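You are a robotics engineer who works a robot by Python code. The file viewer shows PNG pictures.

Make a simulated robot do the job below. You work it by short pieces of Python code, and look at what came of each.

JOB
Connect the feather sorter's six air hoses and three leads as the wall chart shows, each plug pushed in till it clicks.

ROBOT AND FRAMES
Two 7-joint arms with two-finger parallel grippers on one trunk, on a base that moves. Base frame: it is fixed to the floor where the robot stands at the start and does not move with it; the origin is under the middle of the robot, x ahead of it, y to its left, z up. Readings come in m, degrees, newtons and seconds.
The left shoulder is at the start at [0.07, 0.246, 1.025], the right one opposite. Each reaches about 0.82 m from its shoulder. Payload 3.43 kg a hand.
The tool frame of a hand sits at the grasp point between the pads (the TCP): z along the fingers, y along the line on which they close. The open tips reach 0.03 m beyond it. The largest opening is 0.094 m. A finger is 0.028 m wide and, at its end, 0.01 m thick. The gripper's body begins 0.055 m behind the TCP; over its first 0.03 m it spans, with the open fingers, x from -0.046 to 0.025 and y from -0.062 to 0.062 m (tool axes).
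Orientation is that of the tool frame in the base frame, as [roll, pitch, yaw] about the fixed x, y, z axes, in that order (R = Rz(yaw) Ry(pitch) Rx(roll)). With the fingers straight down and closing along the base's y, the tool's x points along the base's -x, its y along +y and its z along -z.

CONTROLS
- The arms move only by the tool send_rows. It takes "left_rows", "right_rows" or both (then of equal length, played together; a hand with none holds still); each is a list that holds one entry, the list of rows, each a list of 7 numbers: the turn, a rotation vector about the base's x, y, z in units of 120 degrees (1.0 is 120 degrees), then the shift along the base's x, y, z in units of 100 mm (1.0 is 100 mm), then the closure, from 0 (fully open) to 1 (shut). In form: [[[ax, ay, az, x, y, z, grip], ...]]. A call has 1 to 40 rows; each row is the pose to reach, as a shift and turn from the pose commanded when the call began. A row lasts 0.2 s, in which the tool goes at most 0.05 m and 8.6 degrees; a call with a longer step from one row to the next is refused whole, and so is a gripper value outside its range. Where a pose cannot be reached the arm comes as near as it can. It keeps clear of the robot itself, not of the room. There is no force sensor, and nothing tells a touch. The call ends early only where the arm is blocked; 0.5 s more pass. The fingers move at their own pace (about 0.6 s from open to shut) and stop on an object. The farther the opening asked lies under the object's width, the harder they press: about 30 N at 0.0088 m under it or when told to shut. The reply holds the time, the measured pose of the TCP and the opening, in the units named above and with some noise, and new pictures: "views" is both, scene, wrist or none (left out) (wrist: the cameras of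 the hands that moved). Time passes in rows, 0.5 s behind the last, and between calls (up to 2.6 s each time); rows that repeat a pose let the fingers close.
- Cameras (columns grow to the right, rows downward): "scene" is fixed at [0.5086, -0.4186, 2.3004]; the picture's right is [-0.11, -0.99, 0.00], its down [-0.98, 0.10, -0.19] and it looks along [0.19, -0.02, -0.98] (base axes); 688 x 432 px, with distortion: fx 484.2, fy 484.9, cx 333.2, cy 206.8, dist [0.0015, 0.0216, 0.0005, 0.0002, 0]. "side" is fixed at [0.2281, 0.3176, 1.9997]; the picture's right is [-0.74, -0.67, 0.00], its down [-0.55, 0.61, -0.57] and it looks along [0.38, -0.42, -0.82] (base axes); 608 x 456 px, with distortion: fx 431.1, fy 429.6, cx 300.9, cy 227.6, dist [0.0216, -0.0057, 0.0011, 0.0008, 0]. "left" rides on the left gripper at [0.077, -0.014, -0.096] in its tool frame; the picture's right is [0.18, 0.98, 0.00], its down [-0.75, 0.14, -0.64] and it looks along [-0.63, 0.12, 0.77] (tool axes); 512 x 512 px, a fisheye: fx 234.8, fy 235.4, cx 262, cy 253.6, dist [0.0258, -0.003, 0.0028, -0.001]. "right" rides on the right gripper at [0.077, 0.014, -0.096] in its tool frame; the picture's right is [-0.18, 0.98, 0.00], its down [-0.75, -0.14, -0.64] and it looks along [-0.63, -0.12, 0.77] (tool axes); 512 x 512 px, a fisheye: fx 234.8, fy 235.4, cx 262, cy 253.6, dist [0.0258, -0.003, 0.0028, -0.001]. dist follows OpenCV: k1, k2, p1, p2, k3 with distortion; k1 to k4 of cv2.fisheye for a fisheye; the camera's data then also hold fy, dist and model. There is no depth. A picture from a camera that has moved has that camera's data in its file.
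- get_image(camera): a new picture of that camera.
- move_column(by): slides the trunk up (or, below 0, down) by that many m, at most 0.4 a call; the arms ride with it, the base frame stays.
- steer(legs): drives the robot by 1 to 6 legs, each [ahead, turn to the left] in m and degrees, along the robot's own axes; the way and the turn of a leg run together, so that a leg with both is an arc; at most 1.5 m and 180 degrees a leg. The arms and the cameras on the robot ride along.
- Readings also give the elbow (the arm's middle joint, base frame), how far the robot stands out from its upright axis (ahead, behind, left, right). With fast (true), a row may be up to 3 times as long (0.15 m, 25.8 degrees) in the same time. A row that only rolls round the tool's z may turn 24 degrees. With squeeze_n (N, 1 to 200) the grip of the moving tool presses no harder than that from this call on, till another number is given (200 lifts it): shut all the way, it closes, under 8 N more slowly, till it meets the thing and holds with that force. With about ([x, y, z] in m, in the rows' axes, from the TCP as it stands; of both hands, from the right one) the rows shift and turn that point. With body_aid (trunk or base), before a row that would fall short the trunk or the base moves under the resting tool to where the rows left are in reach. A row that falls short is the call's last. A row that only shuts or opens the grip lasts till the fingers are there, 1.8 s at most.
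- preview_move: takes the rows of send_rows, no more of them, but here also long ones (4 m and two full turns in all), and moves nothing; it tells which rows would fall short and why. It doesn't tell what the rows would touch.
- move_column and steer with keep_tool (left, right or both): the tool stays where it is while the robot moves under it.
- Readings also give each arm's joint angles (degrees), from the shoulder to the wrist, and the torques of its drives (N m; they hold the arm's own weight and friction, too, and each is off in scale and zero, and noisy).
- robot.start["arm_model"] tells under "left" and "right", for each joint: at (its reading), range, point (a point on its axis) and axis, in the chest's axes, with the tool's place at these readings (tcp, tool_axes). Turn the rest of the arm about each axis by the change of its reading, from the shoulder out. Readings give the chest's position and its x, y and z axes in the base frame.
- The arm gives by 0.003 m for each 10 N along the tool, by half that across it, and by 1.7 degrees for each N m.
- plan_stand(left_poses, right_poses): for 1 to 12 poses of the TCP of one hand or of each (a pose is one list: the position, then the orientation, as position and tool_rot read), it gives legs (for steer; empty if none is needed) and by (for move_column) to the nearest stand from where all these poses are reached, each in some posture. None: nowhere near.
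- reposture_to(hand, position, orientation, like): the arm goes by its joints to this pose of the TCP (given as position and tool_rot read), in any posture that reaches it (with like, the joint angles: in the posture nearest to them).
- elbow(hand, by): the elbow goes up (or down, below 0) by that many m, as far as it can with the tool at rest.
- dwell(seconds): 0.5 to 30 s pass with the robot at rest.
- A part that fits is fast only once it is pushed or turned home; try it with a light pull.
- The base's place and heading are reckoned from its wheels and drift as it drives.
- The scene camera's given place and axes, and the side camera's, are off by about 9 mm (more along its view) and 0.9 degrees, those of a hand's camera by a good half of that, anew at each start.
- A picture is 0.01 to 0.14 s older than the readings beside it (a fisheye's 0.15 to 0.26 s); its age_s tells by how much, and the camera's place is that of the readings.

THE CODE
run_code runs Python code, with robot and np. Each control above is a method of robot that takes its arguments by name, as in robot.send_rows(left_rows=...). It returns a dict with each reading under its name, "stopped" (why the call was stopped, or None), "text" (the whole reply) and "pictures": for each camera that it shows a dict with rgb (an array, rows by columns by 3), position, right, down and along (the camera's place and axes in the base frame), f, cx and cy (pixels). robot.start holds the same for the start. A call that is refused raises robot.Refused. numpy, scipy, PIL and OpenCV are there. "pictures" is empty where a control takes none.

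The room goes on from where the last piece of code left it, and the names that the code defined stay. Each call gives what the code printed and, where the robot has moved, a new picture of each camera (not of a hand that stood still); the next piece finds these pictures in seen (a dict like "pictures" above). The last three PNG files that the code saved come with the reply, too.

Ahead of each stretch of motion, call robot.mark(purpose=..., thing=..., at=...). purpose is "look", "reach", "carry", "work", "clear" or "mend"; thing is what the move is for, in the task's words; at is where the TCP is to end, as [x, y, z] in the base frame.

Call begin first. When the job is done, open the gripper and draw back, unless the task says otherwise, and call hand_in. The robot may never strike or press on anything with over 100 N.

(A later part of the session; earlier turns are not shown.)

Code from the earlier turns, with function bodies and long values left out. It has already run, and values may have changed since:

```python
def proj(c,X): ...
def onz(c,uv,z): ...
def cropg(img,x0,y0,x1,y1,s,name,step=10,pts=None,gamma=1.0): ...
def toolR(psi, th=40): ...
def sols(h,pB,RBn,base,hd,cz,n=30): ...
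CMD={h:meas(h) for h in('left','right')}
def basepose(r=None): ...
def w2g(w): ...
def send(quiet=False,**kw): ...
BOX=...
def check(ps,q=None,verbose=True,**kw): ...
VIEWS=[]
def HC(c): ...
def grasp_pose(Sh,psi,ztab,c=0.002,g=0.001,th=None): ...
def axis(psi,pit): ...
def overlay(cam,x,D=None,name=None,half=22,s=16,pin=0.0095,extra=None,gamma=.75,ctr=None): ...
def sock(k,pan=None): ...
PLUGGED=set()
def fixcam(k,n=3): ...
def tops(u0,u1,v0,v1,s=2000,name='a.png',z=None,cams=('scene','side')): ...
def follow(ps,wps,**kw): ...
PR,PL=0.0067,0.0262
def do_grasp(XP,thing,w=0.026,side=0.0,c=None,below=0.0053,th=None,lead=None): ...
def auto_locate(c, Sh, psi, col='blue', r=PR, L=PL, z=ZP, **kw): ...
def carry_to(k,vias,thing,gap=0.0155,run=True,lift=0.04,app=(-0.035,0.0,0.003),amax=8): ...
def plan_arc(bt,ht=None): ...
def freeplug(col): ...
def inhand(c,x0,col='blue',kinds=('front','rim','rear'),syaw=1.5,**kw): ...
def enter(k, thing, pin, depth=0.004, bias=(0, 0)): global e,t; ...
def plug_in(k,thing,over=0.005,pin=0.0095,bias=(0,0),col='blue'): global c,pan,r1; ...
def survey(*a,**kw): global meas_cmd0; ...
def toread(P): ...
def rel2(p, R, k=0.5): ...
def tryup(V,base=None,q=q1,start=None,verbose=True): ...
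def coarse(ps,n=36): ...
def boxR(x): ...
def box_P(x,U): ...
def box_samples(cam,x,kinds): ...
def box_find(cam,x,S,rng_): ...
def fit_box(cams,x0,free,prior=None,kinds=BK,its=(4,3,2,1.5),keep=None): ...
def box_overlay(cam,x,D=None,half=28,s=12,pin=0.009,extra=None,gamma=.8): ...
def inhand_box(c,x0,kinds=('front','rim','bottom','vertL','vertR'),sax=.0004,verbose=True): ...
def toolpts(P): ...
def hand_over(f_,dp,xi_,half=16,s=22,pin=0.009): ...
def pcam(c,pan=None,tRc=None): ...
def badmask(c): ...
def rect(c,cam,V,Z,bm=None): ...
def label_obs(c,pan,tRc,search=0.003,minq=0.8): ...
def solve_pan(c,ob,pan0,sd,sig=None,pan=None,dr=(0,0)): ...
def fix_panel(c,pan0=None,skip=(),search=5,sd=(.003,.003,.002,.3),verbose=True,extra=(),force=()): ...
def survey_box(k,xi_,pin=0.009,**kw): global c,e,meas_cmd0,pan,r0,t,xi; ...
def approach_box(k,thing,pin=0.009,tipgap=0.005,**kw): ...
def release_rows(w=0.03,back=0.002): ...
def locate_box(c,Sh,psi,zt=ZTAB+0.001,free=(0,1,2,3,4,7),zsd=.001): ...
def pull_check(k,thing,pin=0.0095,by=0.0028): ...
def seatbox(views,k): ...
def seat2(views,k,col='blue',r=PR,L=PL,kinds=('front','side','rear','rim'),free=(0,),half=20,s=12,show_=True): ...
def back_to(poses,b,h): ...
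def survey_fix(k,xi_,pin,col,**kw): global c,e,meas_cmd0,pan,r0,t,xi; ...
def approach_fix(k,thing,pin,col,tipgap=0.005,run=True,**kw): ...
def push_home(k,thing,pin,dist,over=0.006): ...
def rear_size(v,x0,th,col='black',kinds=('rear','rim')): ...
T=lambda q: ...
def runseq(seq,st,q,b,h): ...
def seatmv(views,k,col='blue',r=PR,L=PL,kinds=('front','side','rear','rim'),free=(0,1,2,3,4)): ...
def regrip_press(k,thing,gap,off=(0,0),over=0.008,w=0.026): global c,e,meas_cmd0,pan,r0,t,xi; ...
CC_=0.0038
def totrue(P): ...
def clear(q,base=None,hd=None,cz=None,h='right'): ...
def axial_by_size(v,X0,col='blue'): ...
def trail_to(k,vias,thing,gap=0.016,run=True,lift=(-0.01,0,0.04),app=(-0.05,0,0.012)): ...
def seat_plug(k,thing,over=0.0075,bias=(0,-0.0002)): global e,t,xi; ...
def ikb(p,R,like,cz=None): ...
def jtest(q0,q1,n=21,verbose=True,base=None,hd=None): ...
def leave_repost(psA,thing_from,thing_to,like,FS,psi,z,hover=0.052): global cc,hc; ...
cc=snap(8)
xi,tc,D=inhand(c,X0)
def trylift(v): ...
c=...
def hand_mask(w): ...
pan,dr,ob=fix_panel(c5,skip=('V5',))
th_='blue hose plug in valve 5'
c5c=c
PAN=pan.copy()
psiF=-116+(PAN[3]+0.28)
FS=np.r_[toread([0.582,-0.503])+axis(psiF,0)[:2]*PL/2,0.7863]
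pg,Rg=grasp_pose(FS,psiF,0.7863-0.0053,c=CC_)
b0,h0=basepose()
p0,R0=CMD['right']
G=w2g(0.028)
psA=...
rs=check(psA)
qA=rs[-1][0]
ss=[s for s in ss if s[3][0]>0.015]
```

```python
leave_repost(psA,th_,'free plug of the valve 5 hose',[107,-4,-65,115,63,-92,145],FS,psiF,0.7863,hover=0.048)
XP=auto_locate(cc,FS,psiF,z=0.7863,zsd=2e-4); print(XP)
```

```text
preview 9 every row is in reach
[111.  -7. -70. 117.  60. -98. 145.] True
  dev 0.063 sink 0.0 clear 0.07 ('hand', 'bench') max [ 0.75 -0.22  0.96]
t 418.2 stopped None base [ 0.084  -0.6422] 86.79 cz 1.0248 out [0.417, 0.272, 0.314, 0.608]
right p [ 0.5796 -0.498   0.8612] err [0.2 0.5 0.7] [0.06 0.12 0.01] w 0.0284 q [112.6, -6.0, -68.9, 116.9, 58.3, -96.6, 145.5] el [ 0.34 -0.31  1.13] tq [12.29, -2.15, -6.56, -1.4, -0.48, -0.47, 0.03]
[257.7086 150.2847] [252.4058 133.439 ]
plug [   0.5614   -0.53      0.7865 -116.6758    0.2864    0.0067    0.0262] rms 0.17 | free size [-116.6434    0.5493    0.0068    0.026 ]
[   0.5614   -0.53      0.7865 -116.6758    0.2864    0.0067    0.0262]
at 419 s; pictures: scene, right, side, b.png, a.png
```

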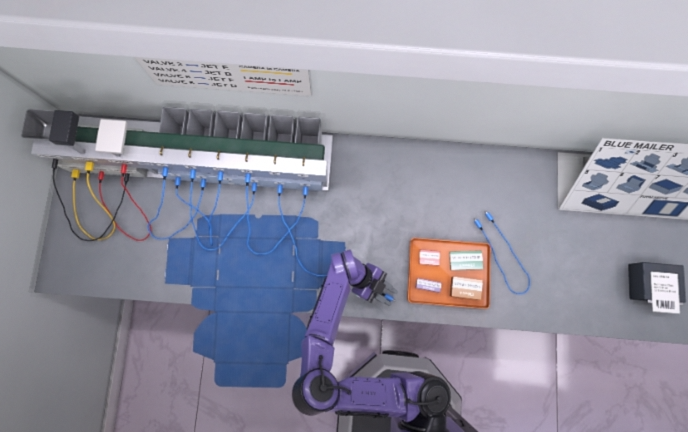

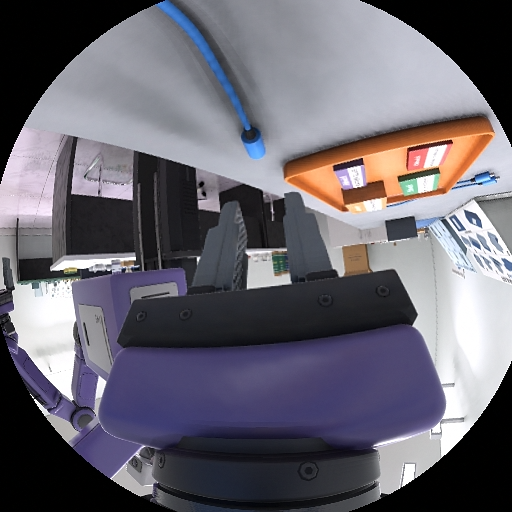

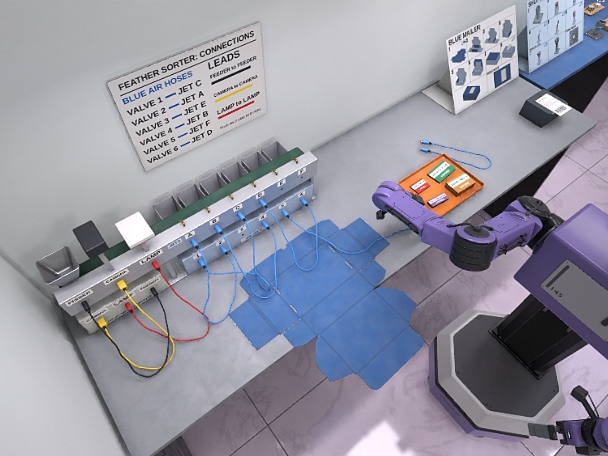

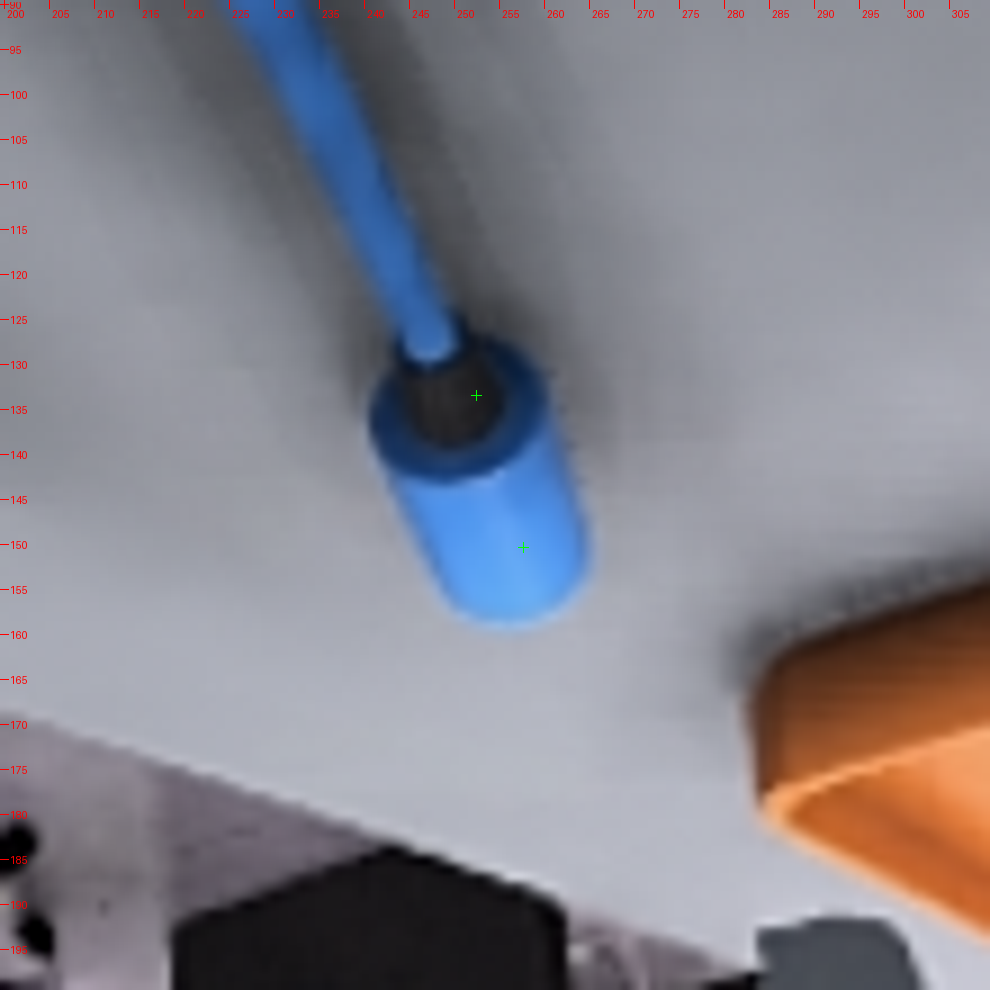

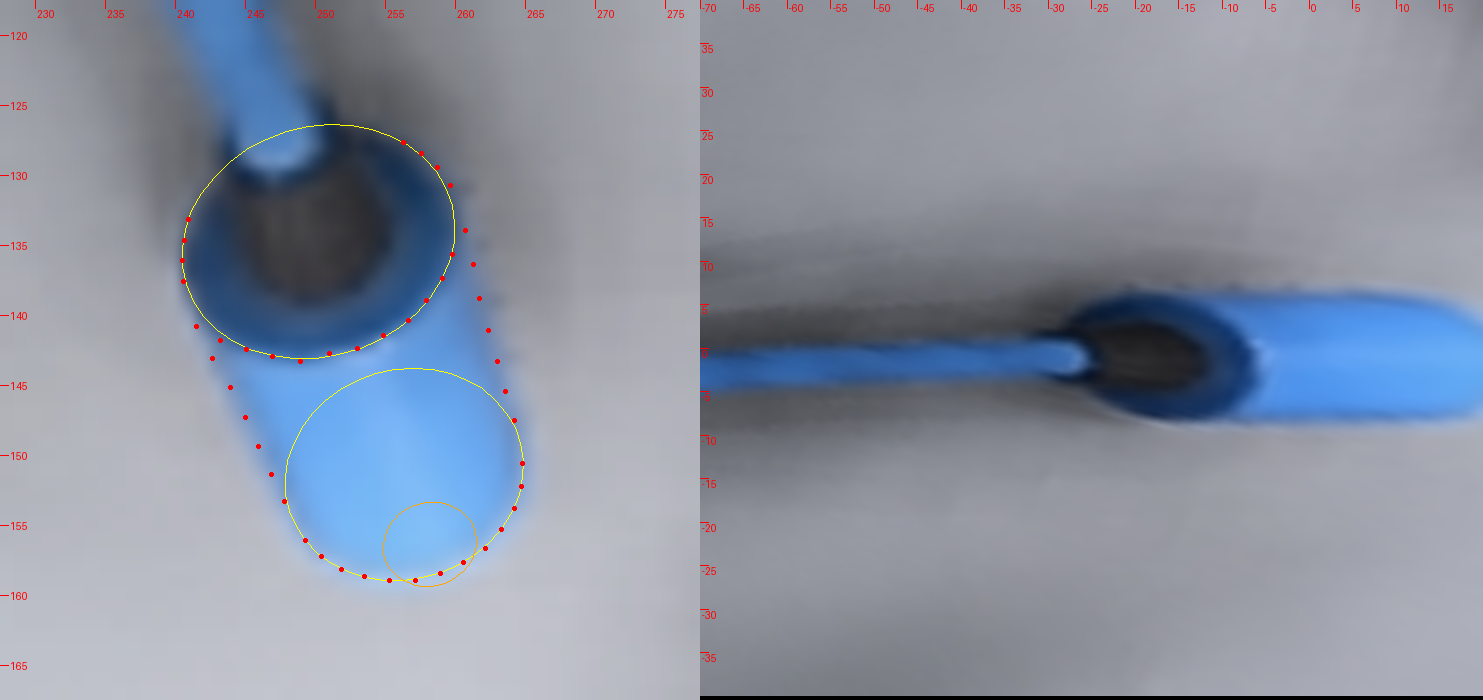

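```python
th_='blue hose plug in jet F'
X0,c=do_grasp(XP,th_,w=0.026); xi,tc,D=inhand(c,X0); overlay(tc,xi,D[0],'a.png',half=25,s=12); axial_by_size(c,xi)
XI=xi.copy(); XI[1]=-0.0002; XI[3]=-0.2
viasF=[([0.655,-0.44,0.885],-85),([0.77,-0.33,0.935],-35)]
carry_to('F',viasF,th_,gap=0.018,run=False)
```

```text
sim ok True end q [108.  -4. -64. 116.  61. -90. 145.] el [ 0.36 -0.31  1.1 ] clear 0.021 ('hand', 'bench')
t 420.5 stopped None base [ 0.084  -0.6422] 86.69 cz 1.0248 out [0.417, 0.272, 0.315, 0.604]
right p [ 0.5772 -0.4998  0.8104] err [-0.5 -0.9 -0.7] [0.06 0.12 0.18] w 0.0126 q [108.3, -3.8, -63.2, 115.8, 60.1, -89.9, 144.5] el [ 0.36 -0.31  1.1 ] tq [11.68, -1.16, -6.42, -1.27, -0.46, -0.35, 0.0]
expected in hand [ 34.   -0.6 -23.9]
in hand [ 34.05  -0.67 -25.12] yaw -1.49 pitch -0.44 r 6.68 rms 0.27
rear r [6.7]
sim ok True end q [127.   5. -63.  82.  25. -32.  48.] el [ 0.4  -0.35  1.18] clear 0.033 ('hand', 'bench')
q6 [-91, -95, -94, -90, -80, -69, -57, -44, -33, -31]
preview 20 every row is in reach
at 421 s; pictures: scene, right, side, a.png
```

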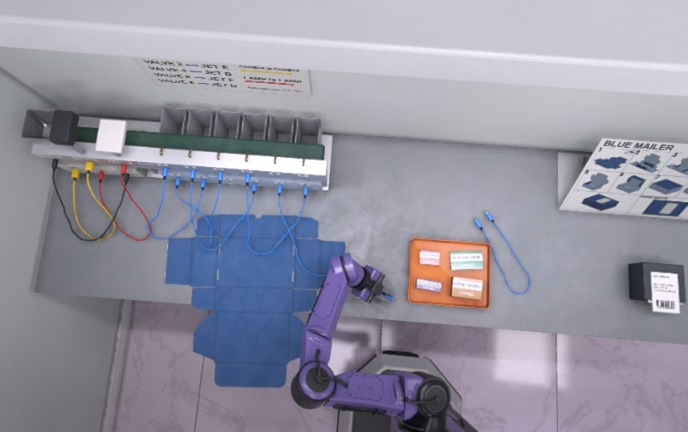

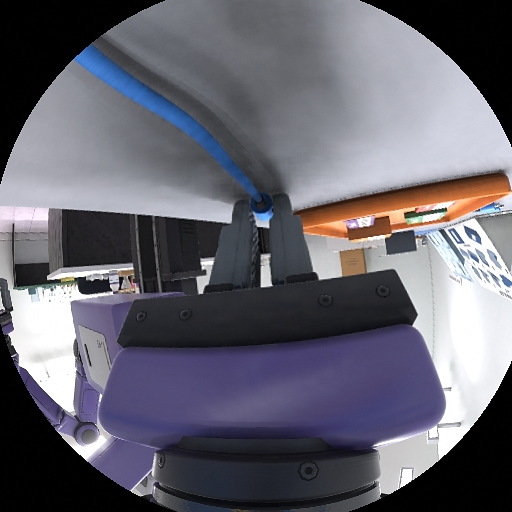

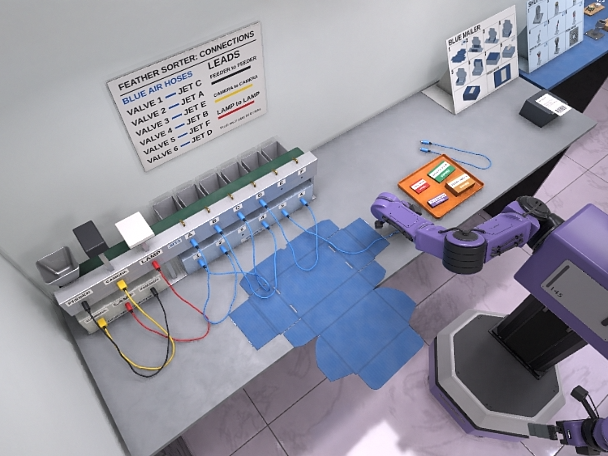

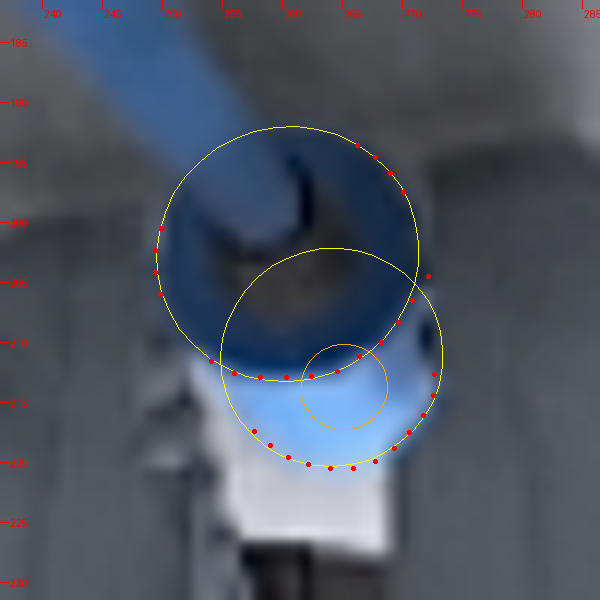

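```python
if carry_to('F',viasF,th_,gap=0.018): survey('F',XI)
cF=c
for k in ('V6','V5','V4','D','C'):
    try: seat2([cF],k,kinds=('front',))
    except Exception as ex: print(k,ex)
```

```text
sim ok True end q [127.   5. -63.  82.  25. -32.  48.] el [ 0.4  -0.35  1.18] clear 0.033 ('hand', 'bench')
q6 [-91, -95, -94, -90, -80, -69, -57, -44, -33, -31]
preview 20 every row is in reach
t 425.6 stopped None base [ 0.084  -0.6422] 86.69 cz 1.0243 out [0.495, 0.272, 0.314, 0.768]
right p [ 0.8431 -0.2452  0.9688] err [-0.1 -0.6  0.1] [0.27 0.03 0.04] w 0.0126 q [127.9, 5.4, -61.9, 82.4, 21.3, -31.3, 50.0] el [ 0.4  -0.35  1.19] tq [14.62, -5.11, -6.49, -6.32, -0.17, 0.52, 0.0]
pan [ 0.9072  0.1527  0.8292 -1.7491] dr [-0.01 -0.01] 9 rms 0.02 ['tV3', 'tC', 'tV4', 'tD', 'tV5', 'tE', 'tV6', 'V3', 'E']
in hand [ 34.05  -0.81 -25.16] yaw -1.87 pitch -0.15 r 6.67 rms 0.29
F shoulder [-17.6   -0.32  -0.27] tip [-8.11 -0.63 -0.23] yaw/pitch [-1.83  0.26]
V6 ('front',) [-0.17  0.    0.  ] [0. 0.] [ 6.7 26.2] rms 0.12
V5 ('front',) [-0.07  0.    0.  ] [0. 0.] [ 6.7 26.2] rms 0.14
V4 ('front',) [-0.1  0.   0. ] [0. 0.] [ 6.7 26.2] rms 0.27
D ('front',) [-0.04  0.    0.  ] [0. 0.] [ 6.7 26.2] rms 0.38
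C ('front',) [-0.55  0.    0.  ] [0. 0.] [ 6.7 26.2] rms 0.37
at 426 s; pictures: scene, right, side, a.png
```

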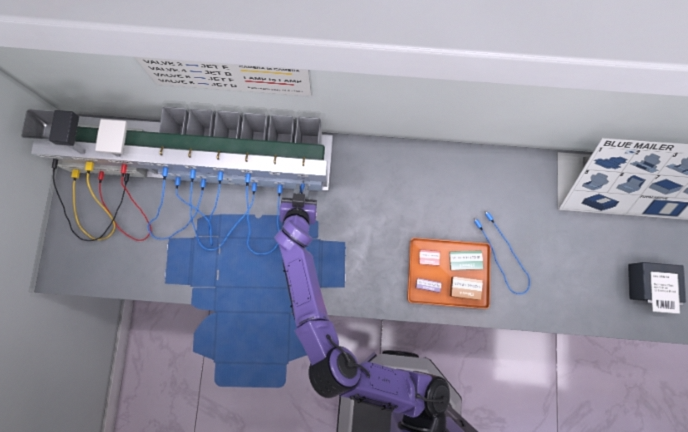

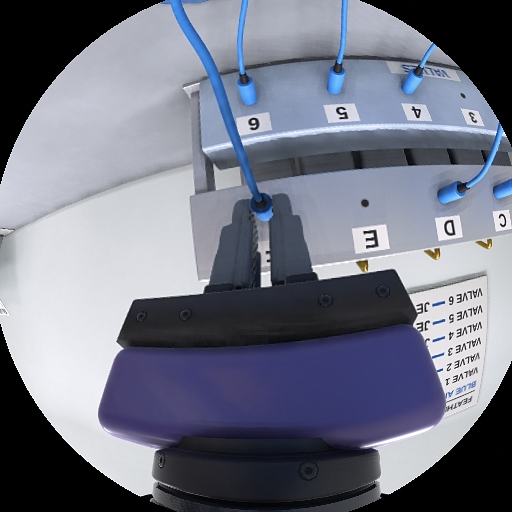

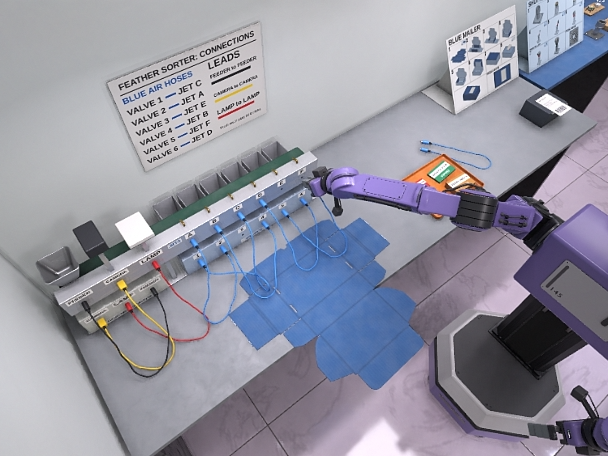

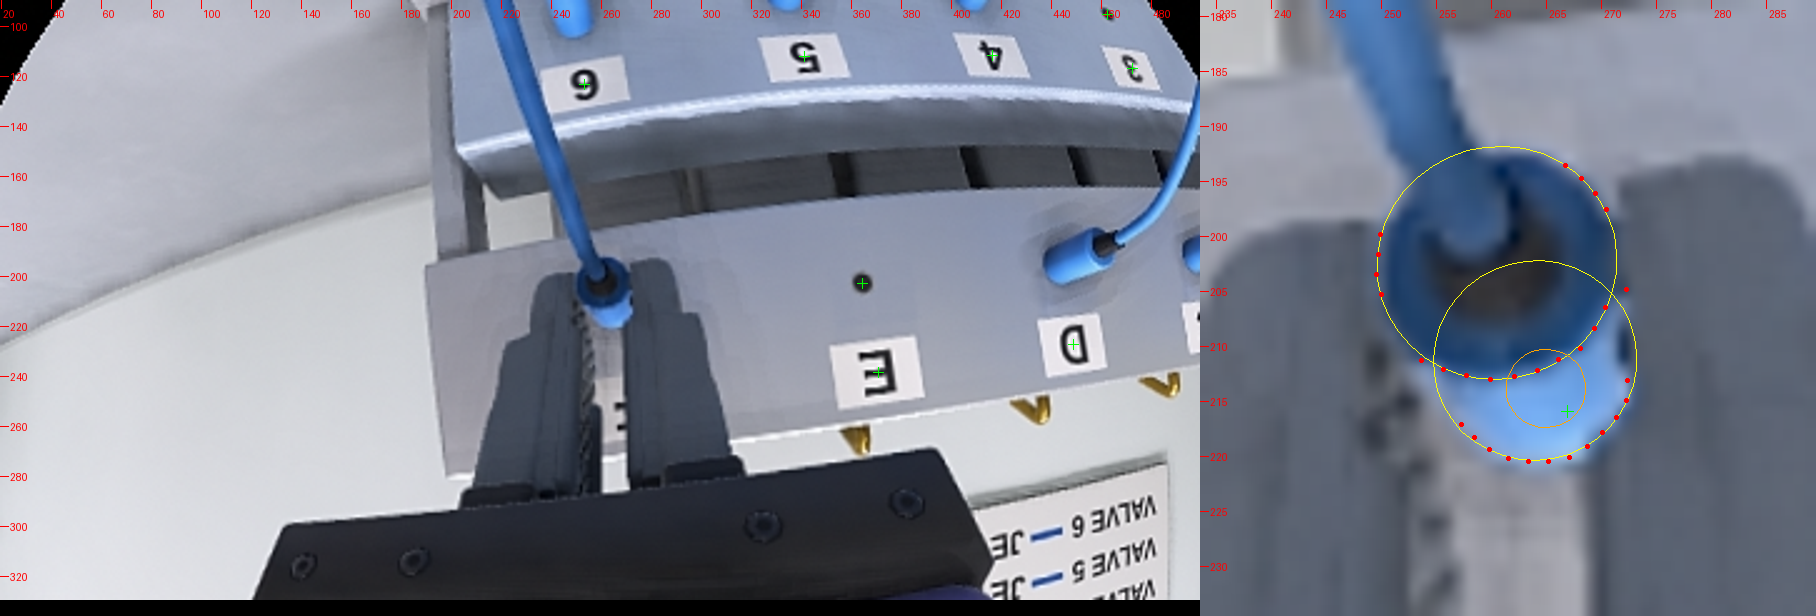

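```python
e2=seat_plug('F',th_,over=0.009); axial_by_size(c,xi)
```

```text
F shoulder [-17.6    0.29  -0.27] tip [-8.1   0.26 -0.22] yaw/pitch [-0.16  0.26]
t 426.8 stopped None base [ 0.084  -0.6422] 86.79 cz 1.0243 out [0.495, 0.272, 0.315, 0.778]
right p [ 0.8531 -0.2446  0.9686] err [-2.2  0.6 -0.1] [ 0.21  0.13 -0.14] w 0.0126 q [127.5, 7.5, -62.0, 80.1, 21.3, -31.8, 49.7] el [ 0.41 -0.35  1.19] tq [14.64, -4.05, -6.8, -6.57, -0.32, 0.63, -0.07]
  asked 12.1 went 10.0 F [ 3.6  0.5 -0.8]
t 427.9 stopped None base [ 0.084  -0.6422] 86.79 cz 1.0245 out [0.495, 0.272, 0.318, 0.787]
right p [ 0.8623 -0.2446  0.9693] err [-7.6  1.1  0.6] [ 0.04  1.14 -0.06] w 0.0126 q [127.5, 10.2, -61.8, 76.8, 21.4, -33.9, 49.5] el [ 0.42 -0.36  1.18] tq [16.31, -3.0, -11.26, -9.81, -0.95, 2.47, -0.01]
  F [17.5  1.9  3.8] cmd-read along 7.5
F shoulder [ 0.2  -0.04 -0.37] tip [ 9.7  -0.07 -0.52] yaw/pitch [-0.2  -0.87]
in hand [ 34.05  -0.86 -25.  ] yaw -1.96 pitch 0.33 r 6.66 rms 0.25
finger gap 2.19
rear r [6.67]
at 428 s; pictures: scene, right, side, a.png
```

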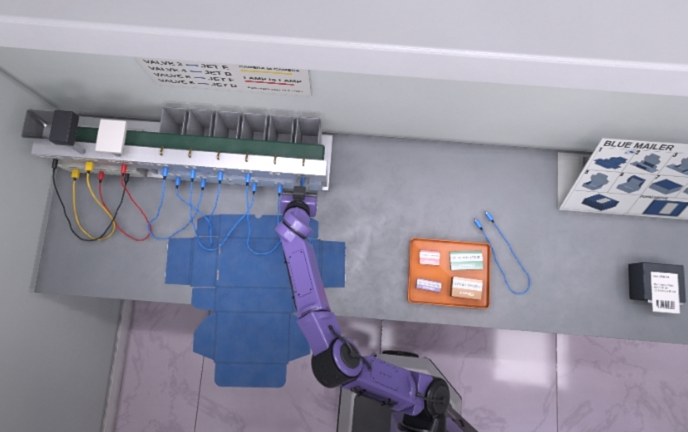

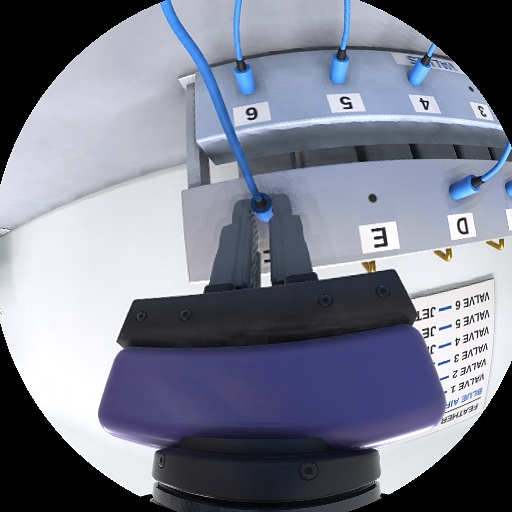

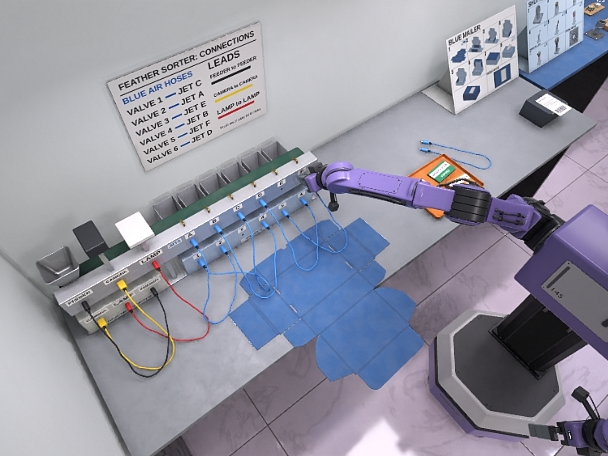

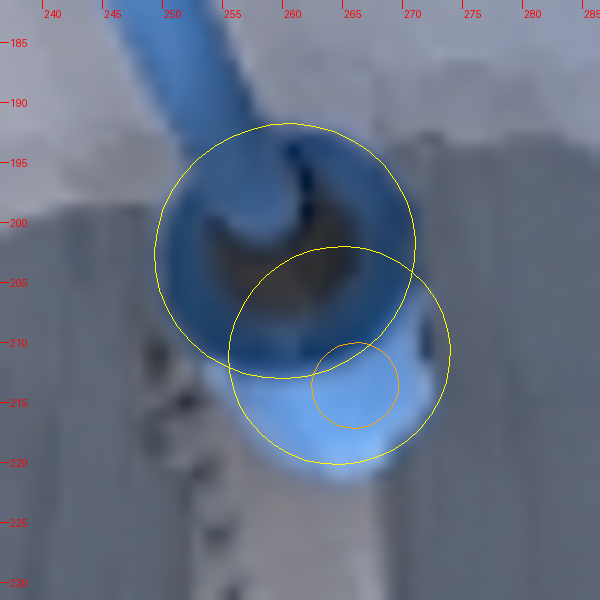

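```python
e3=pull_check('F',th_); cF2=c
for k in ('V6','V5','V4','D'): seat2([cF2],k,kinds=('front',))
tops(0.6,0.92,-0.96,-0.68,s=3000,name='a.png')
```

```text
t 429.3 stopped None base [ 0.084  -0.6422] 86.69 cz 1.0252 out [0.496, 0.272, 0.313, 0.786]
right p [ 0.8611 -0.246   0.9693] err [ 1.5 -0.6  0.6] [ 0.4   0.02 -0.11] w 0.0126 q [127.2, 8.6, -62.1, 78.6, 21.2, -32.0, 49.7] el [ 0.42 -0.36  1.19] tq [13.69, -5.49, -5.49, -5.39, -0.13, 0.06, 0.05]
  F [-3.7 -0.7 -1.4] cmd-read along -1.6
F shoulder [-0.04 -0.15 -0.44] tip [ 9.46 -0.18 -0.43] yaw/pitch [-0.19  0.07]
V6 ('front',) [-0.14  0.    0.  ] [0. 0.] [ 6.7 26.2] rms 0.11
V5 ('front',) [0.03 0.   0.  ] [0. 0.] [ 6.7 26.2] rms 0.15
V4 ('front',) [0.09 0.   0.  ] [0. 0.] [ 6.7 26.2] rms 0.26
D ('front',) [-0.07  0.    0.  ] [0. 0.] [ 6.7 26.2] rms 0.35
at 429 s; pictures: scene, side, a.png
```

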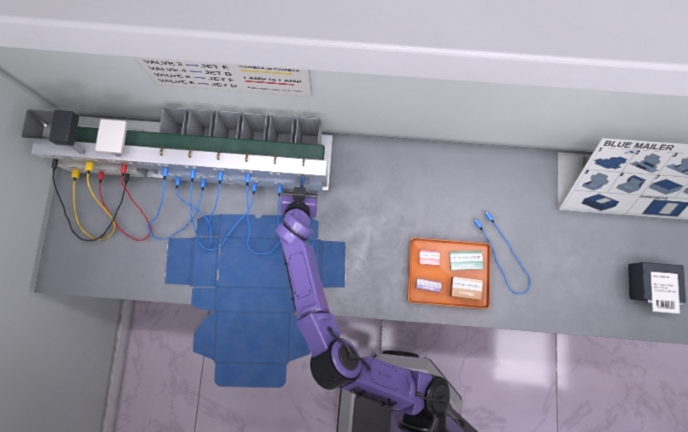

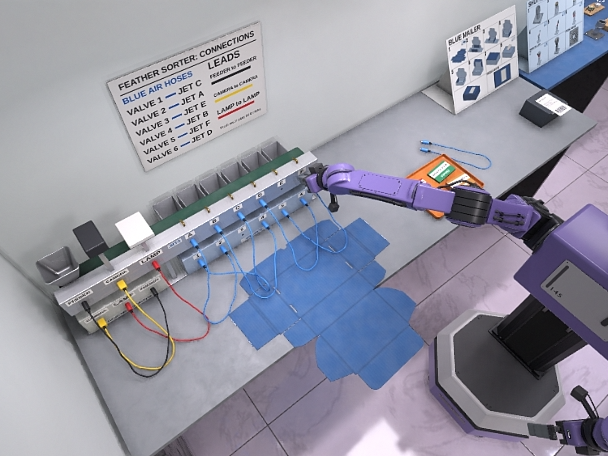

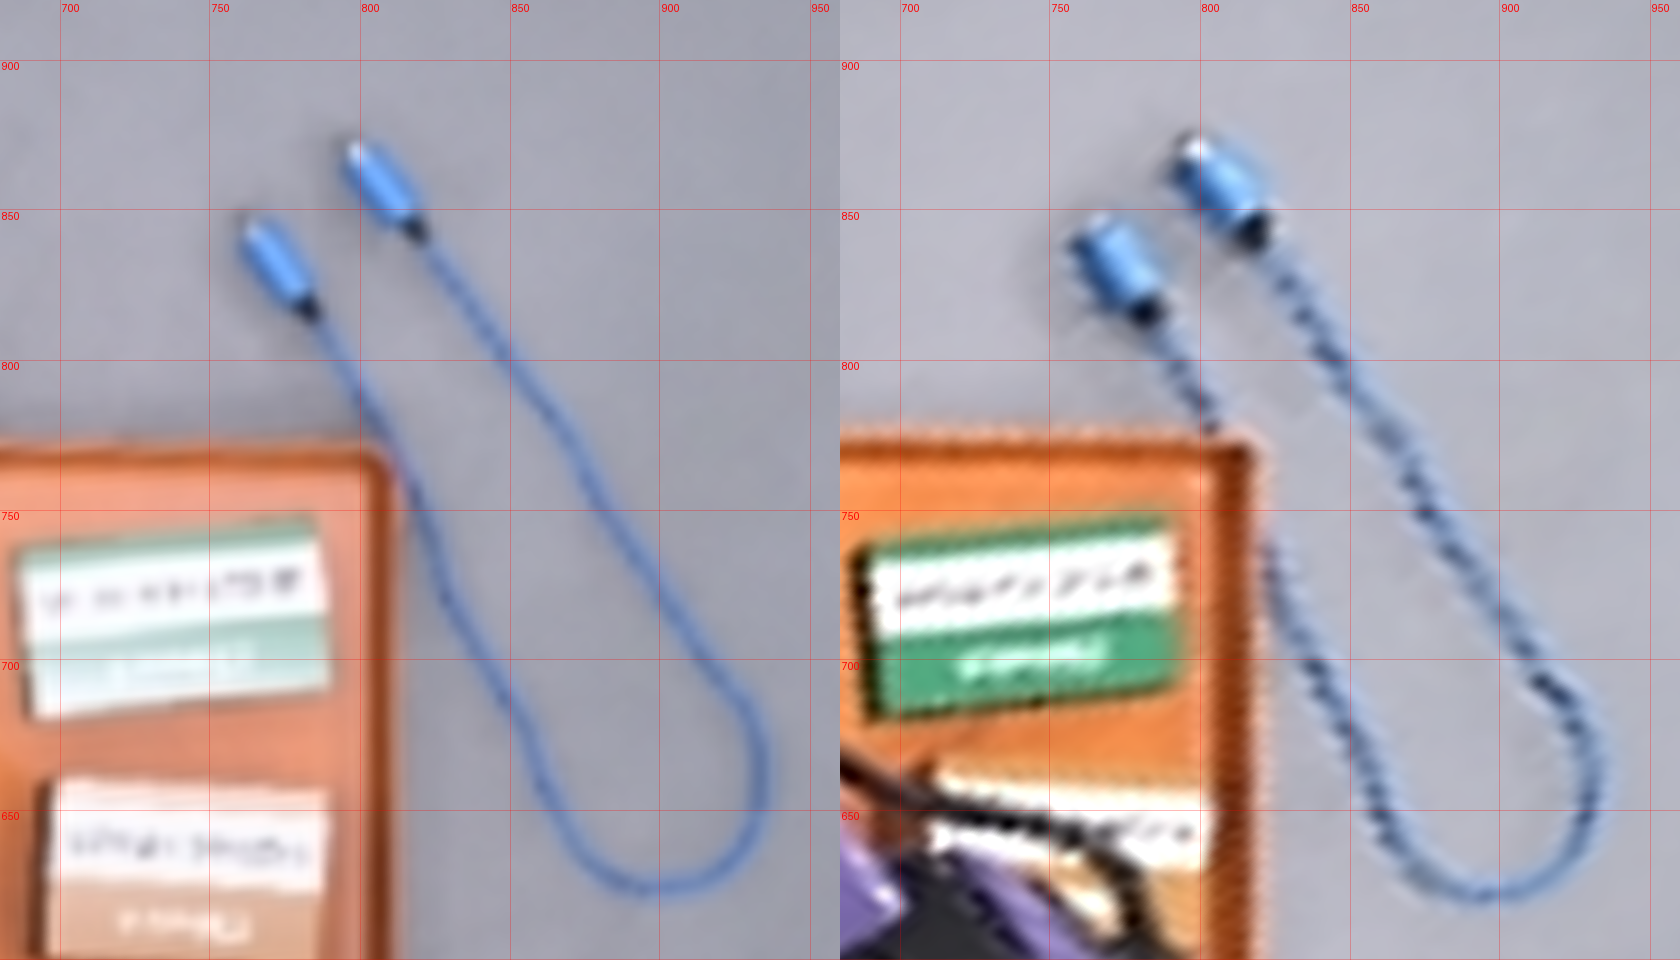

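```python
PLUGGED.add('F'); PAN=pan.copy(); print(PAN)
cs=fixcam('scene',10); cd=fixcam('side',10)
cropg(cs['rgb'],130,150,330,280,7,'a.png',10); cropg(cd['rgb'],180,170,370,320,7,'b.png',10)
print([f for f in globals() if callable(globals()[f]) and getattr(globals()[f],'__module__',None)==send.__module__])
```

```text
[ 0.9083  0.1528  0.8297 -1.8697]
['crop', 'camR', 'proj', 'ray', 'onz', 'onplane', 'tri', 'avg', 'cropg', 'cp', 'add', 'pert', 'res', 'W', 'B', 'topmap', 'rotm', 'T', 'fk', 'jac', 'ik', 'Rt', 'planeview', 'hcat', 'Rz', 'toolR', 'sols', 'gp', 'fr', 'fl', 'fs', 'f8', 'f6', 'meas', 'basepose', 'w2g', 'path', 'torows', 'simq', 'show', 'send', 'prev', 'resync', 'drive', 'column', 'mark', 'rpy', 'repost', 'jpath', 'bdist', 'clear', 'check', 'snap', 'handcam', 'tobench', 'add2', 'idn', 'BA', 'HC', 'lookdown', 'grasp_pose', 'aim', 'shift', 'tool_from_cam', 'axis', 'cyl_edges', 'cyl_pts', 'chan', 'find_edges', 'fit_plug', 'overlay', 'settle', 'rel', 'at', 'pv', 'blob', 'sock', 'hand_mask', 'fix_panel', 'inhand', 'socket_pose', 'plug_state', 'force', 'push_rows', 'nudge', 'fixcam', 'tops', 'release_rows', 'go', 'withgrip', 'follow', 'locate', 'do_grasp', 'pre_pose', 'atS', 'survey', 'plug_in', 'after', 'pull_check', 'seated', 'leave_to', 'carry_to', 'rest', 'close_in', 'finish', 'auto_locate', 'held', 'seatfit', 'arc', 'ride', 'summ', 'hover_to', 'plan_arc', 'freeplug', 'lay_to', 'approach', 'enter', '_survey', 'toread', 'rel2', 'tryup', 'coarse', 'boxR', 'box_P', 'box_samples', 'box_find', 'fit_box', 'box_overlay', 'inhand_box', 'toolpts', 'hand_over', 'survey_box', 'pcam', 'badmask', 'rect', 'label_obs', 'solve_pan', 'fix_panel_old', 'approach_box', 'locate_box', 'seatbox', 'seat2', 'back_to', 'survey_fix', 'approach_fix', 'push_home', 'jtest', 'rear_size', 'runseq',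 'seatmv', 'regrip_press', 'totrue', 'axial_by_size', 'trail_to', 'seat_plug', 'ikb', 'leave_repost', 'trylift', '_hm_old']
at 429 s; pictures: a.png, b.png
```

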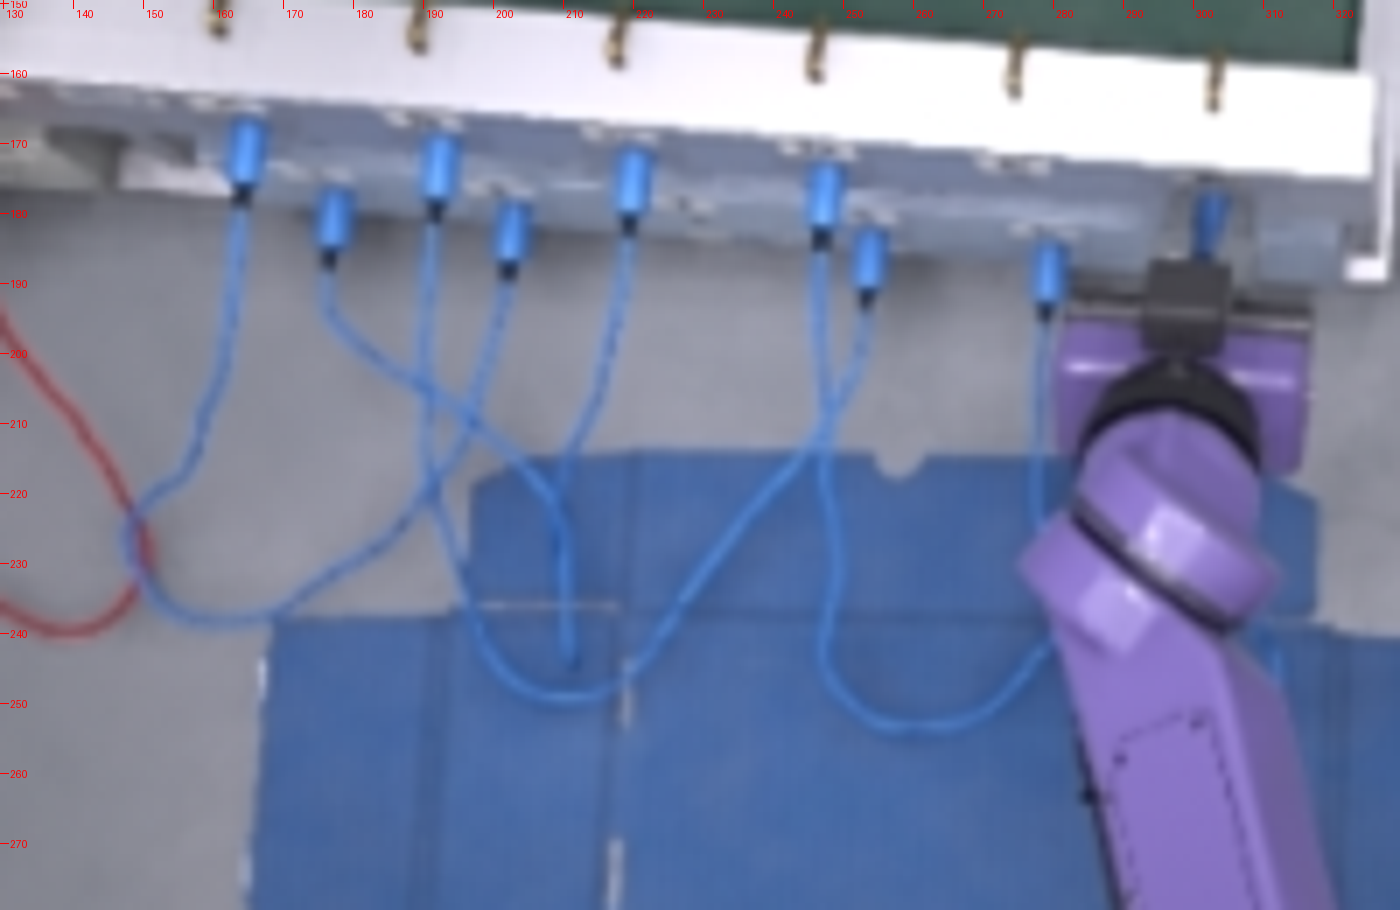

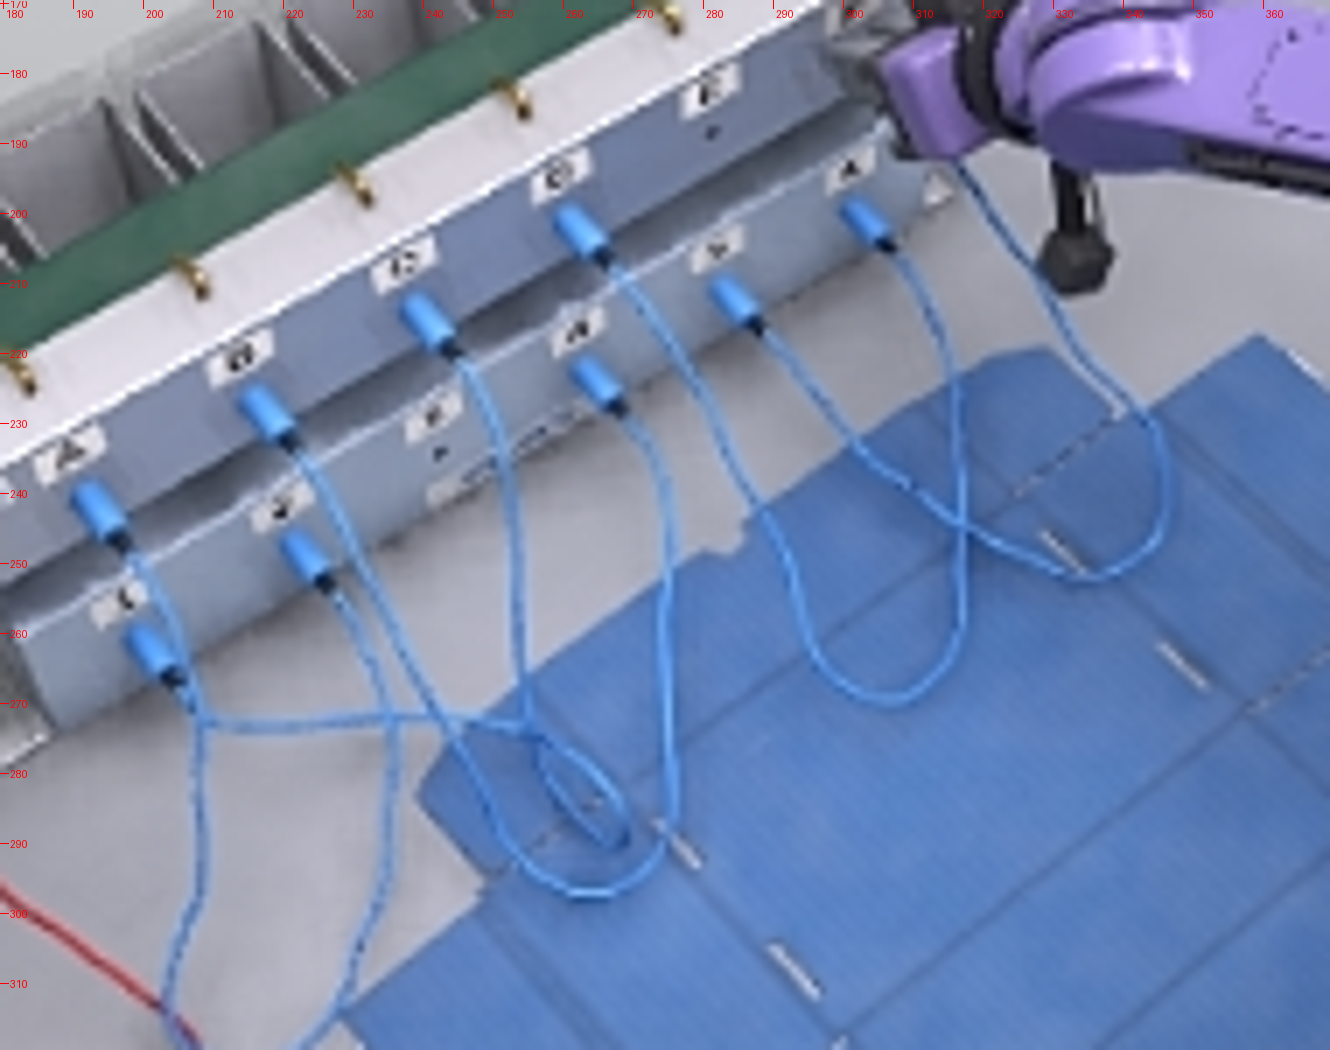

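```python
def dens(P,off,n=300):
    P=np.array(P,float)/7+off; s=np.r_[0,np.cumsum(np.linalg.norm(np.diff(P,axis=0),axis=1))]; t=np.linspace(0,s[-1],n)
    return np.c_[np.interp(t,s,P[:,0]),np.interp(t,s,P[:,1])]
def hose3(A,Bp):
    out=[]; Bd=dens(Bp,(180,170)); 
    for a in dens(A,(130,150),14):
        zs=np.linspace(0.775,0.96,186); X=np.array([onz(cs,a,z)[0] for z in zs]); q=proj(cd,X)
        d=np.linalg.norm(q[:,None]-Bd[None],axis=2).min(1); i=d.argmin(); out.append(np.r_[X[i],d[i]])
    return np.array(out)
HCc=hose3([(628,230),(622,290),(610,350),(595,410),(570,455),(562,490),(565,560),(570,660)],[(455,350),(485,400),(503,460),(515,540),(518,620),(522,700),(535,745),(555,795),(615,850)])
HDd=hose3([(820,240),(820,310),(826,380),(826,450),(830,520),(834,580),(826,640),(835,685),(870,720),(930,730)],[(605,260),(650,315),(695,375),(725,440),(765,510),(792,575),(805,640),(835,680),(890,702)])
H4v=hose3([(867,300),(860,360),(830,420),(790,470),(735,535),(685,600),(640,665)],[(620,410),(655,455),(668,520),(668,600),(668,700),(675,800),(665,850)])
v3=totrue(sock('V3',PAN))[0]; print(v3)
for H in (HCc,HDd,H4v): print(((H-[v3[0],v3[1],0,0])*[1e3,1e3,1e3,1]).round(0).astype(int).tolist())
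```

```text
[0.9016 0.0182 0.8297]
[[-34, -1, 943, 0], [-48, 0, 939, 0], [-60, 1, 932, 0], [-73, 5, 922, 0], [-84, 10, 909, 0], [-96, 15, 893, 0], [-107, 23, 879, 0], [-118, 32, 866, 0], [-129, 40, 839, 0], [-140, 45, 812, 0], [-153, 47, 794, 0], [-167, 47, 784, 0], [-182, 45, 783, 0], [-197, 42, 782, 0]]
[[-33, -80, 943, 0], [-49, -81, 938, 0], [-66, -82, 931, 0], [-82, -84, 922, 0], [-98, -84, 911, 0], [-114, -84, 896, 0], [-130, -84, 882, 0], [-146, -84, 867, 0], [-161, -83, 846, 0], [-177, -78, 820, 0], [-194, -79, 807, 0], [-208, -89, 798, 0], [-215, -102, 780, 1], [-216, -121, 775, 6]]
[[-32, -81, 825, 0], [-47, -81, 824, 0], [-62, -80, 824, 0], [-75, -73, 819, 0], [-88, -67, 817, 0], [-100, -59, 814, 0], [-112, -50, 811, 0], [-124, -41, 809, 0], [-136, -32, 807, 0], [-148, -24, 804, 0], [-160, -15, 800, 0], [-173, -7, 797, 0], [-185, 1, 793, 0], [-198, 9, 789, 0]]
at 429 s; pictures: none, as the robot has not moved
```

```python
psi4=38+(PAN[3]+0.28); S4=np.r_[toread([0.858,-0.807])+axis(psi4,0)[:2]*PL/2,0.7863]; print(S4,psi4)
pg,Rg=grasp_pose(S4,psi4,0.7863-0.0053,c=CC_); b0,h0=basepose(); p0,R0=CMD['right']; G=w2g(0.028)
psA=follow(release_rows(w=0.028),[(p0+[-0.03,0,0.025],R0,G,0.025),(np.array([0.76,-0.30,1.03]),toolR(0,45),G)],smooth=1.2,amax=8)
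rs=check(psA); qA=rs[-1][0]
for d in (0,-0.1,-0.2):
    b=b0+axis(h0,0)[:2]*d
    ss=sols('right',pg,Rg,b,h0,1.025,n=80); ss=[(q,el,m,clear(q,b,h0)) for q,el,m in ss]; ss=[s for s in ss if s[3][0]>0.005 and s[2]>8]
    print('d',d,len(ss))
    for q,el,m,cl in sorted(ss,key=lambda s:np.abs(s[0]-qA).sum())[:8]: print('   ',q.round(),el.round(2),round(m),round(cl[0],3),cl[1:])
```

```text
[ 0.8471 -0.8231  0.7863] 36.410313625787545
sim ok True end q [146.  -9. -62. 104.  20. -33.  43.] el [ 0.32 -0.41  1.26] clear 0.061 ('hand', 'sorter')
d 0 0
d -0.1 0
d -0.2 0
at 429 s; pictures: none, as the robot has not moved
```

```python
for d in (0,-0.1,-0.2,-0.3,-0.4):
    b=b0+axis(h0,0)[:2]*d
    ss=sols('right',pg,Rg,b,h0,1.025,n=50); ss=[(q,el,m,clear(q,b,h0)) for q,el,m in ss]
    print('d',d,len(ss)); ss=[s for s in ss if s[2]>8]
    for q,el,m,cl in sorted(ss,key=lambda s:np.abs(s[0]-qA).sum())[:6]: print('   ',q.round(),el.round(2),round(m),round(cl[0],3),cl[1:])
```

```text
d 0 42
    [-45.  13. -63.  82.  45.  99.  97.] [ 0.41 -0.8   0.84] 21 0.001 ('hand', 'tray')
    [-46.  13. -63.  82.  46.  98.  98.] [ 0.41 -0.8   0.84] 20 0.001 ('hand', 'tray')
    [-24.  28. -44.  82.   2. 127.  73.] [ 0.48 -0.72  0.81] 37 -0.032 ('fore', 'tray')
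    [-24.  28. -44.  82.   1. 127.  72.] [ 0.48 -0.71  0.81] 37 -0.034 ('fore', 'tray')
    [-52.  10. -69.  82. -69. -91. -24.] [ 0.4  -0.82  0.86] 14 0.001 ('hand', 'tray')
    [ 129.   86. -112.   82.  -95.  121.   18.] [ 0.62 -0.61  1.03] 35 0.001 ('hand', 'tray')
d -0.1 36
    [ 143.   66. -110.   98.  -95.  101.   22.] [ 0.61 -0.65  1.11] 27 0.001 ('hand', 'tray')
    [-24.  17. -63.  98.  19. 111.  99.] [ 0.43 -0.81  0.78] 40 -0.011 ('fore', 'bench')
    [-23.  17. -63.  98.  19. 112.  98.] [ 0.43 -0.81  0.78] 40 -0.011 ('fore', 'bench')
    [-22.  18. -62.  98.  17. 113.  97.] [ 0.43 -0.81  0.78] 41 -0.012 ('fore', 'bench')
    [-10.  25. -56.  98.  -4. 126.  81.] [ 0.47 -0.75  0.78] 38 -0.027 ('fore', 'tray')
    [105.  68. -86.  98. -89. 116.  21.] [ 0.61 -0.62  1.04] 46 0.001 ('hand', 'tray')
d -0.2 27
    [ 155.   50. -102.  108.  -90.   75.   27.] [ 0.57 -0.74  1.18] 15 0.001 ('hand', 'tray')
    [ 158.   49. -103.  108.  -90.   73.   27.] [ 0.56 -0.74  1.18] 12 0.001 ('hand', 'tray')
    [129.  52. -92. 108. -86.  91.  27.] [ 0.57 -0.68  1.12] 36 0.001 ('hand', 'tray')
    [ 39.  35. -66. 108. -54. 135.  51.] [ 0.52 -0.67  0.85] 29 -0.016 ('upper', 'tray')
    [ 36.  34. -66. 108. -51. 135.  54.] [ 0.51 -0.67  0.83] 29 -0.024 ('fore', 'tray')
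    [  5.  22. -69. 108. -14. 124.  87.] [ 0.46 -0.78  0.77] 36 -0.024 ('fore', 'bench')
d -0.3 35
    [128.  39. -81. 112. -76.  76.  36.] [ 0.53 -0.73  1.15] 32 0.001 ('hand', 'tray')
    [124.  38. -80. 112. -75.  79.  37.] [ 0.53 -0.72  1.14] 32 0.001 ('hand', 'tray')
    [115.  37. -79. 112. -74.  85.  39.] [ 0.52 -0.7   1.11] 32 0.001 ('hand', 'tray')
    [106.  35. -77. 112. -72.  92.  41.] [ 0.52 -0.69  1.08] 32 0.001 ('hand', 'tray')
    [ 62.  26. -76. 112. -57. 117.  58.] [ 0.48 -0.68  0.9 ] 32 0.001 ('hand', 'tray')
    [ 60.  25. -76. 112. -56. 117.  59.] [ 0.48 -0.68  0.89] 32 0.001 ('hand', 'tray')
d -0.4 33
    [106.  23. -73. 110. -64.  76.  54.] [ 0.46 -0.75  1.09] 34 0.001 ('hand', 'tray')
    [ 150.   36.  -71.  110.  137.  -44. -122.] [ 0.51 -0.88  1.21] 20 0.001 ('hand', 'tray')
    [ 65.  14. -83. 110. -52. 101.  75.] [ 0.42 -0.75  0.91] 34 0.001 ('hand', 'tray')
    [ 65.  14. -83. 110. -52. 101.  75.] [ 0.42 -0.75  0.91] 34 0.001 ('hand', 'tray')
    [ 125.   28.  -71.  110.  147.  -63. -100.] [ 0.49 -0.79  1.15] 17 0.001 ('hand', 'tray')
    [ 62.  14. -84. 110. -51. 102.  77.] [ 0.42 -0.75  0.9 ] 34 0.001 ('hand', 'tray')
at 429 s; pictures: none, as the robot has not moved
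```

```python
vv=[v for v in VIEWS if abs(v['tp'][1]+0.498)<0.004 and v['tp'][2]>0.85][-1]; hc=HC(vv)
bb=onz(hc,[283.5,163.5],0.7796)[0]
for z in (0.79,0.795,0.80,0.805): print(z,proj(hc,[bb[0],bb[1],z]).round(1))
print(totrue(bb))
BOX['tray']=([0.572,-0.815,0.76],[0.776,-0.555,0.803]); BOX['boxes']=([0.59,-0.80,0.76],[0.75,-0.575,0.83])
for d in (0,-0.1,-0.15,-0.2,-0.3):
    b=b0+axis(h0,0)[:2]*d
    ss=sols('right',pg,Rg,b,h0,1.025,n=150); ss=[(q,el,m,clear(q,b,h0)) for q,el,m in ss if q[5]<0 and el[2]>1.0]
    print('d',d,len(ss))
    for q,el,m,cl in sorted(ss,key=lambda s:-s[2])[:4]: print('   ',q.round(),el.round(2),round(m),round(cl[0],3),cl[1:])
```

```text
0.79 [[285.1 173.2]]
0.795 [[285.9 178. ]]
0.8 [[286.7 182.8]]
0.805 [[287.4 187.7]]
[[ 0.5719 -0.5665  0.7796]]
d 0 25
    [  22.  117.   23.   82.  124.  -92. -101.] [ 0.59 -0.67  1.13] 30 0.009 ('hand', 'boxes')
    [  12.  108.   22.   82.  140. -103.  -95.] [ 0.61 -0.65  1.1 ] 24 0.009 ('hand', 'boxes')
    [  41.  139.   34.   82.   84.  -65. -108.] [ 0.53 -0.75  1.16] 8 0.009 ('hand', 'boxes')
    [  42.  139.   34.   82.   84.  -65. -108.] [ 0.53 -0.75  1.16] 8 0.009 ('hand', 'boxes')
d -0.1 25
    [  -7.  122.   56.   98.  127.  -84. -108.] [ 0.59 -0.7   1.16] 25 0.009 ('hand', 'boxes')
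    [  -4.  123.   54.   98.  125.  -82. -109.] [ 0.58 -0.71  1.16] 24 0.009 ('hand', 'boxes')
    [   4.  126.   52.   98.  118.  -76. -112.] [ 0.57 -0.73  1.18] 21 0.009 ('hand', 'boxes')
    [   7.  128.   51.   98.  115.  -73. -113.] [ 0.57 -0.74  1.18] 19 0.009 ('hand', 'boxes')
d -0.15 32
    [ 147.   57. -105.  104.  140.  -90. -103.] [ 0.59 -0.69  1.14] 23 0.009 ('hand', 'boxes')
    [ 150.   57. -107.  104.  138.  -87. -105.] [ 0.59 -0.69  1.15] 20 0.009 ('hand', 'boxes')
    [  -7.  129.   64.  104.  122.  -72. -114.] [ 0.57 -0.75  1.19] 18 0.009 ('hand', 'boxes')
    [-44. 121.  80. 104. 147. -95. -98.] [ 0.59 -0.67  1.12] 17 0.009 ('hand', 'boxes')
d -0.2 26
    [ 139.   51.  -96.  108.  142.  -85. -104.] [ 0.57 -0.7   1.15] 22 0.009 ('hand', 'boxes')
    [ 133.   51.  -93.  108.  146.  -89. -100.] [ 0.57 -0.69  1.13] 18 0.009 ('hand', 'boxes')
    [ -47.  128.   87.  108.  146.  -89. -100.] [ 0.57 -0.69  1.13] 18 0.009 ('hand', 'boxes')
    [ 132.   52.  -93.  108.  147.  -89. -100.] [ 0.57 -0.69  1.13] 17 0.009 ('hand', 'boxes')
d -0.3 30
    [ 130.   39.  -81.  112.  146.  -75. -103.] [ 0.53 -0.74  1.16] 18 0.009 ('hand', 'boxes')
    [ 128.   39.  -81.  112.  147.  -77. -101.] [ 0.53 -0.73  1.15] 17 0.009 ('hand', 'boxes')
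    [122.  38. -80. 112. 151. -80. -97.] [ 0.53 -0.72  1.13] 13 0.009 ('hand', 'boxes')
    [120.  38. -79. 112. 153. -82. -95.] [ 0.53 -0.71  1.12] 11 0.009 ('hand', 'boxes')
at 429 s; pictures: none, as the robot has not moved
```

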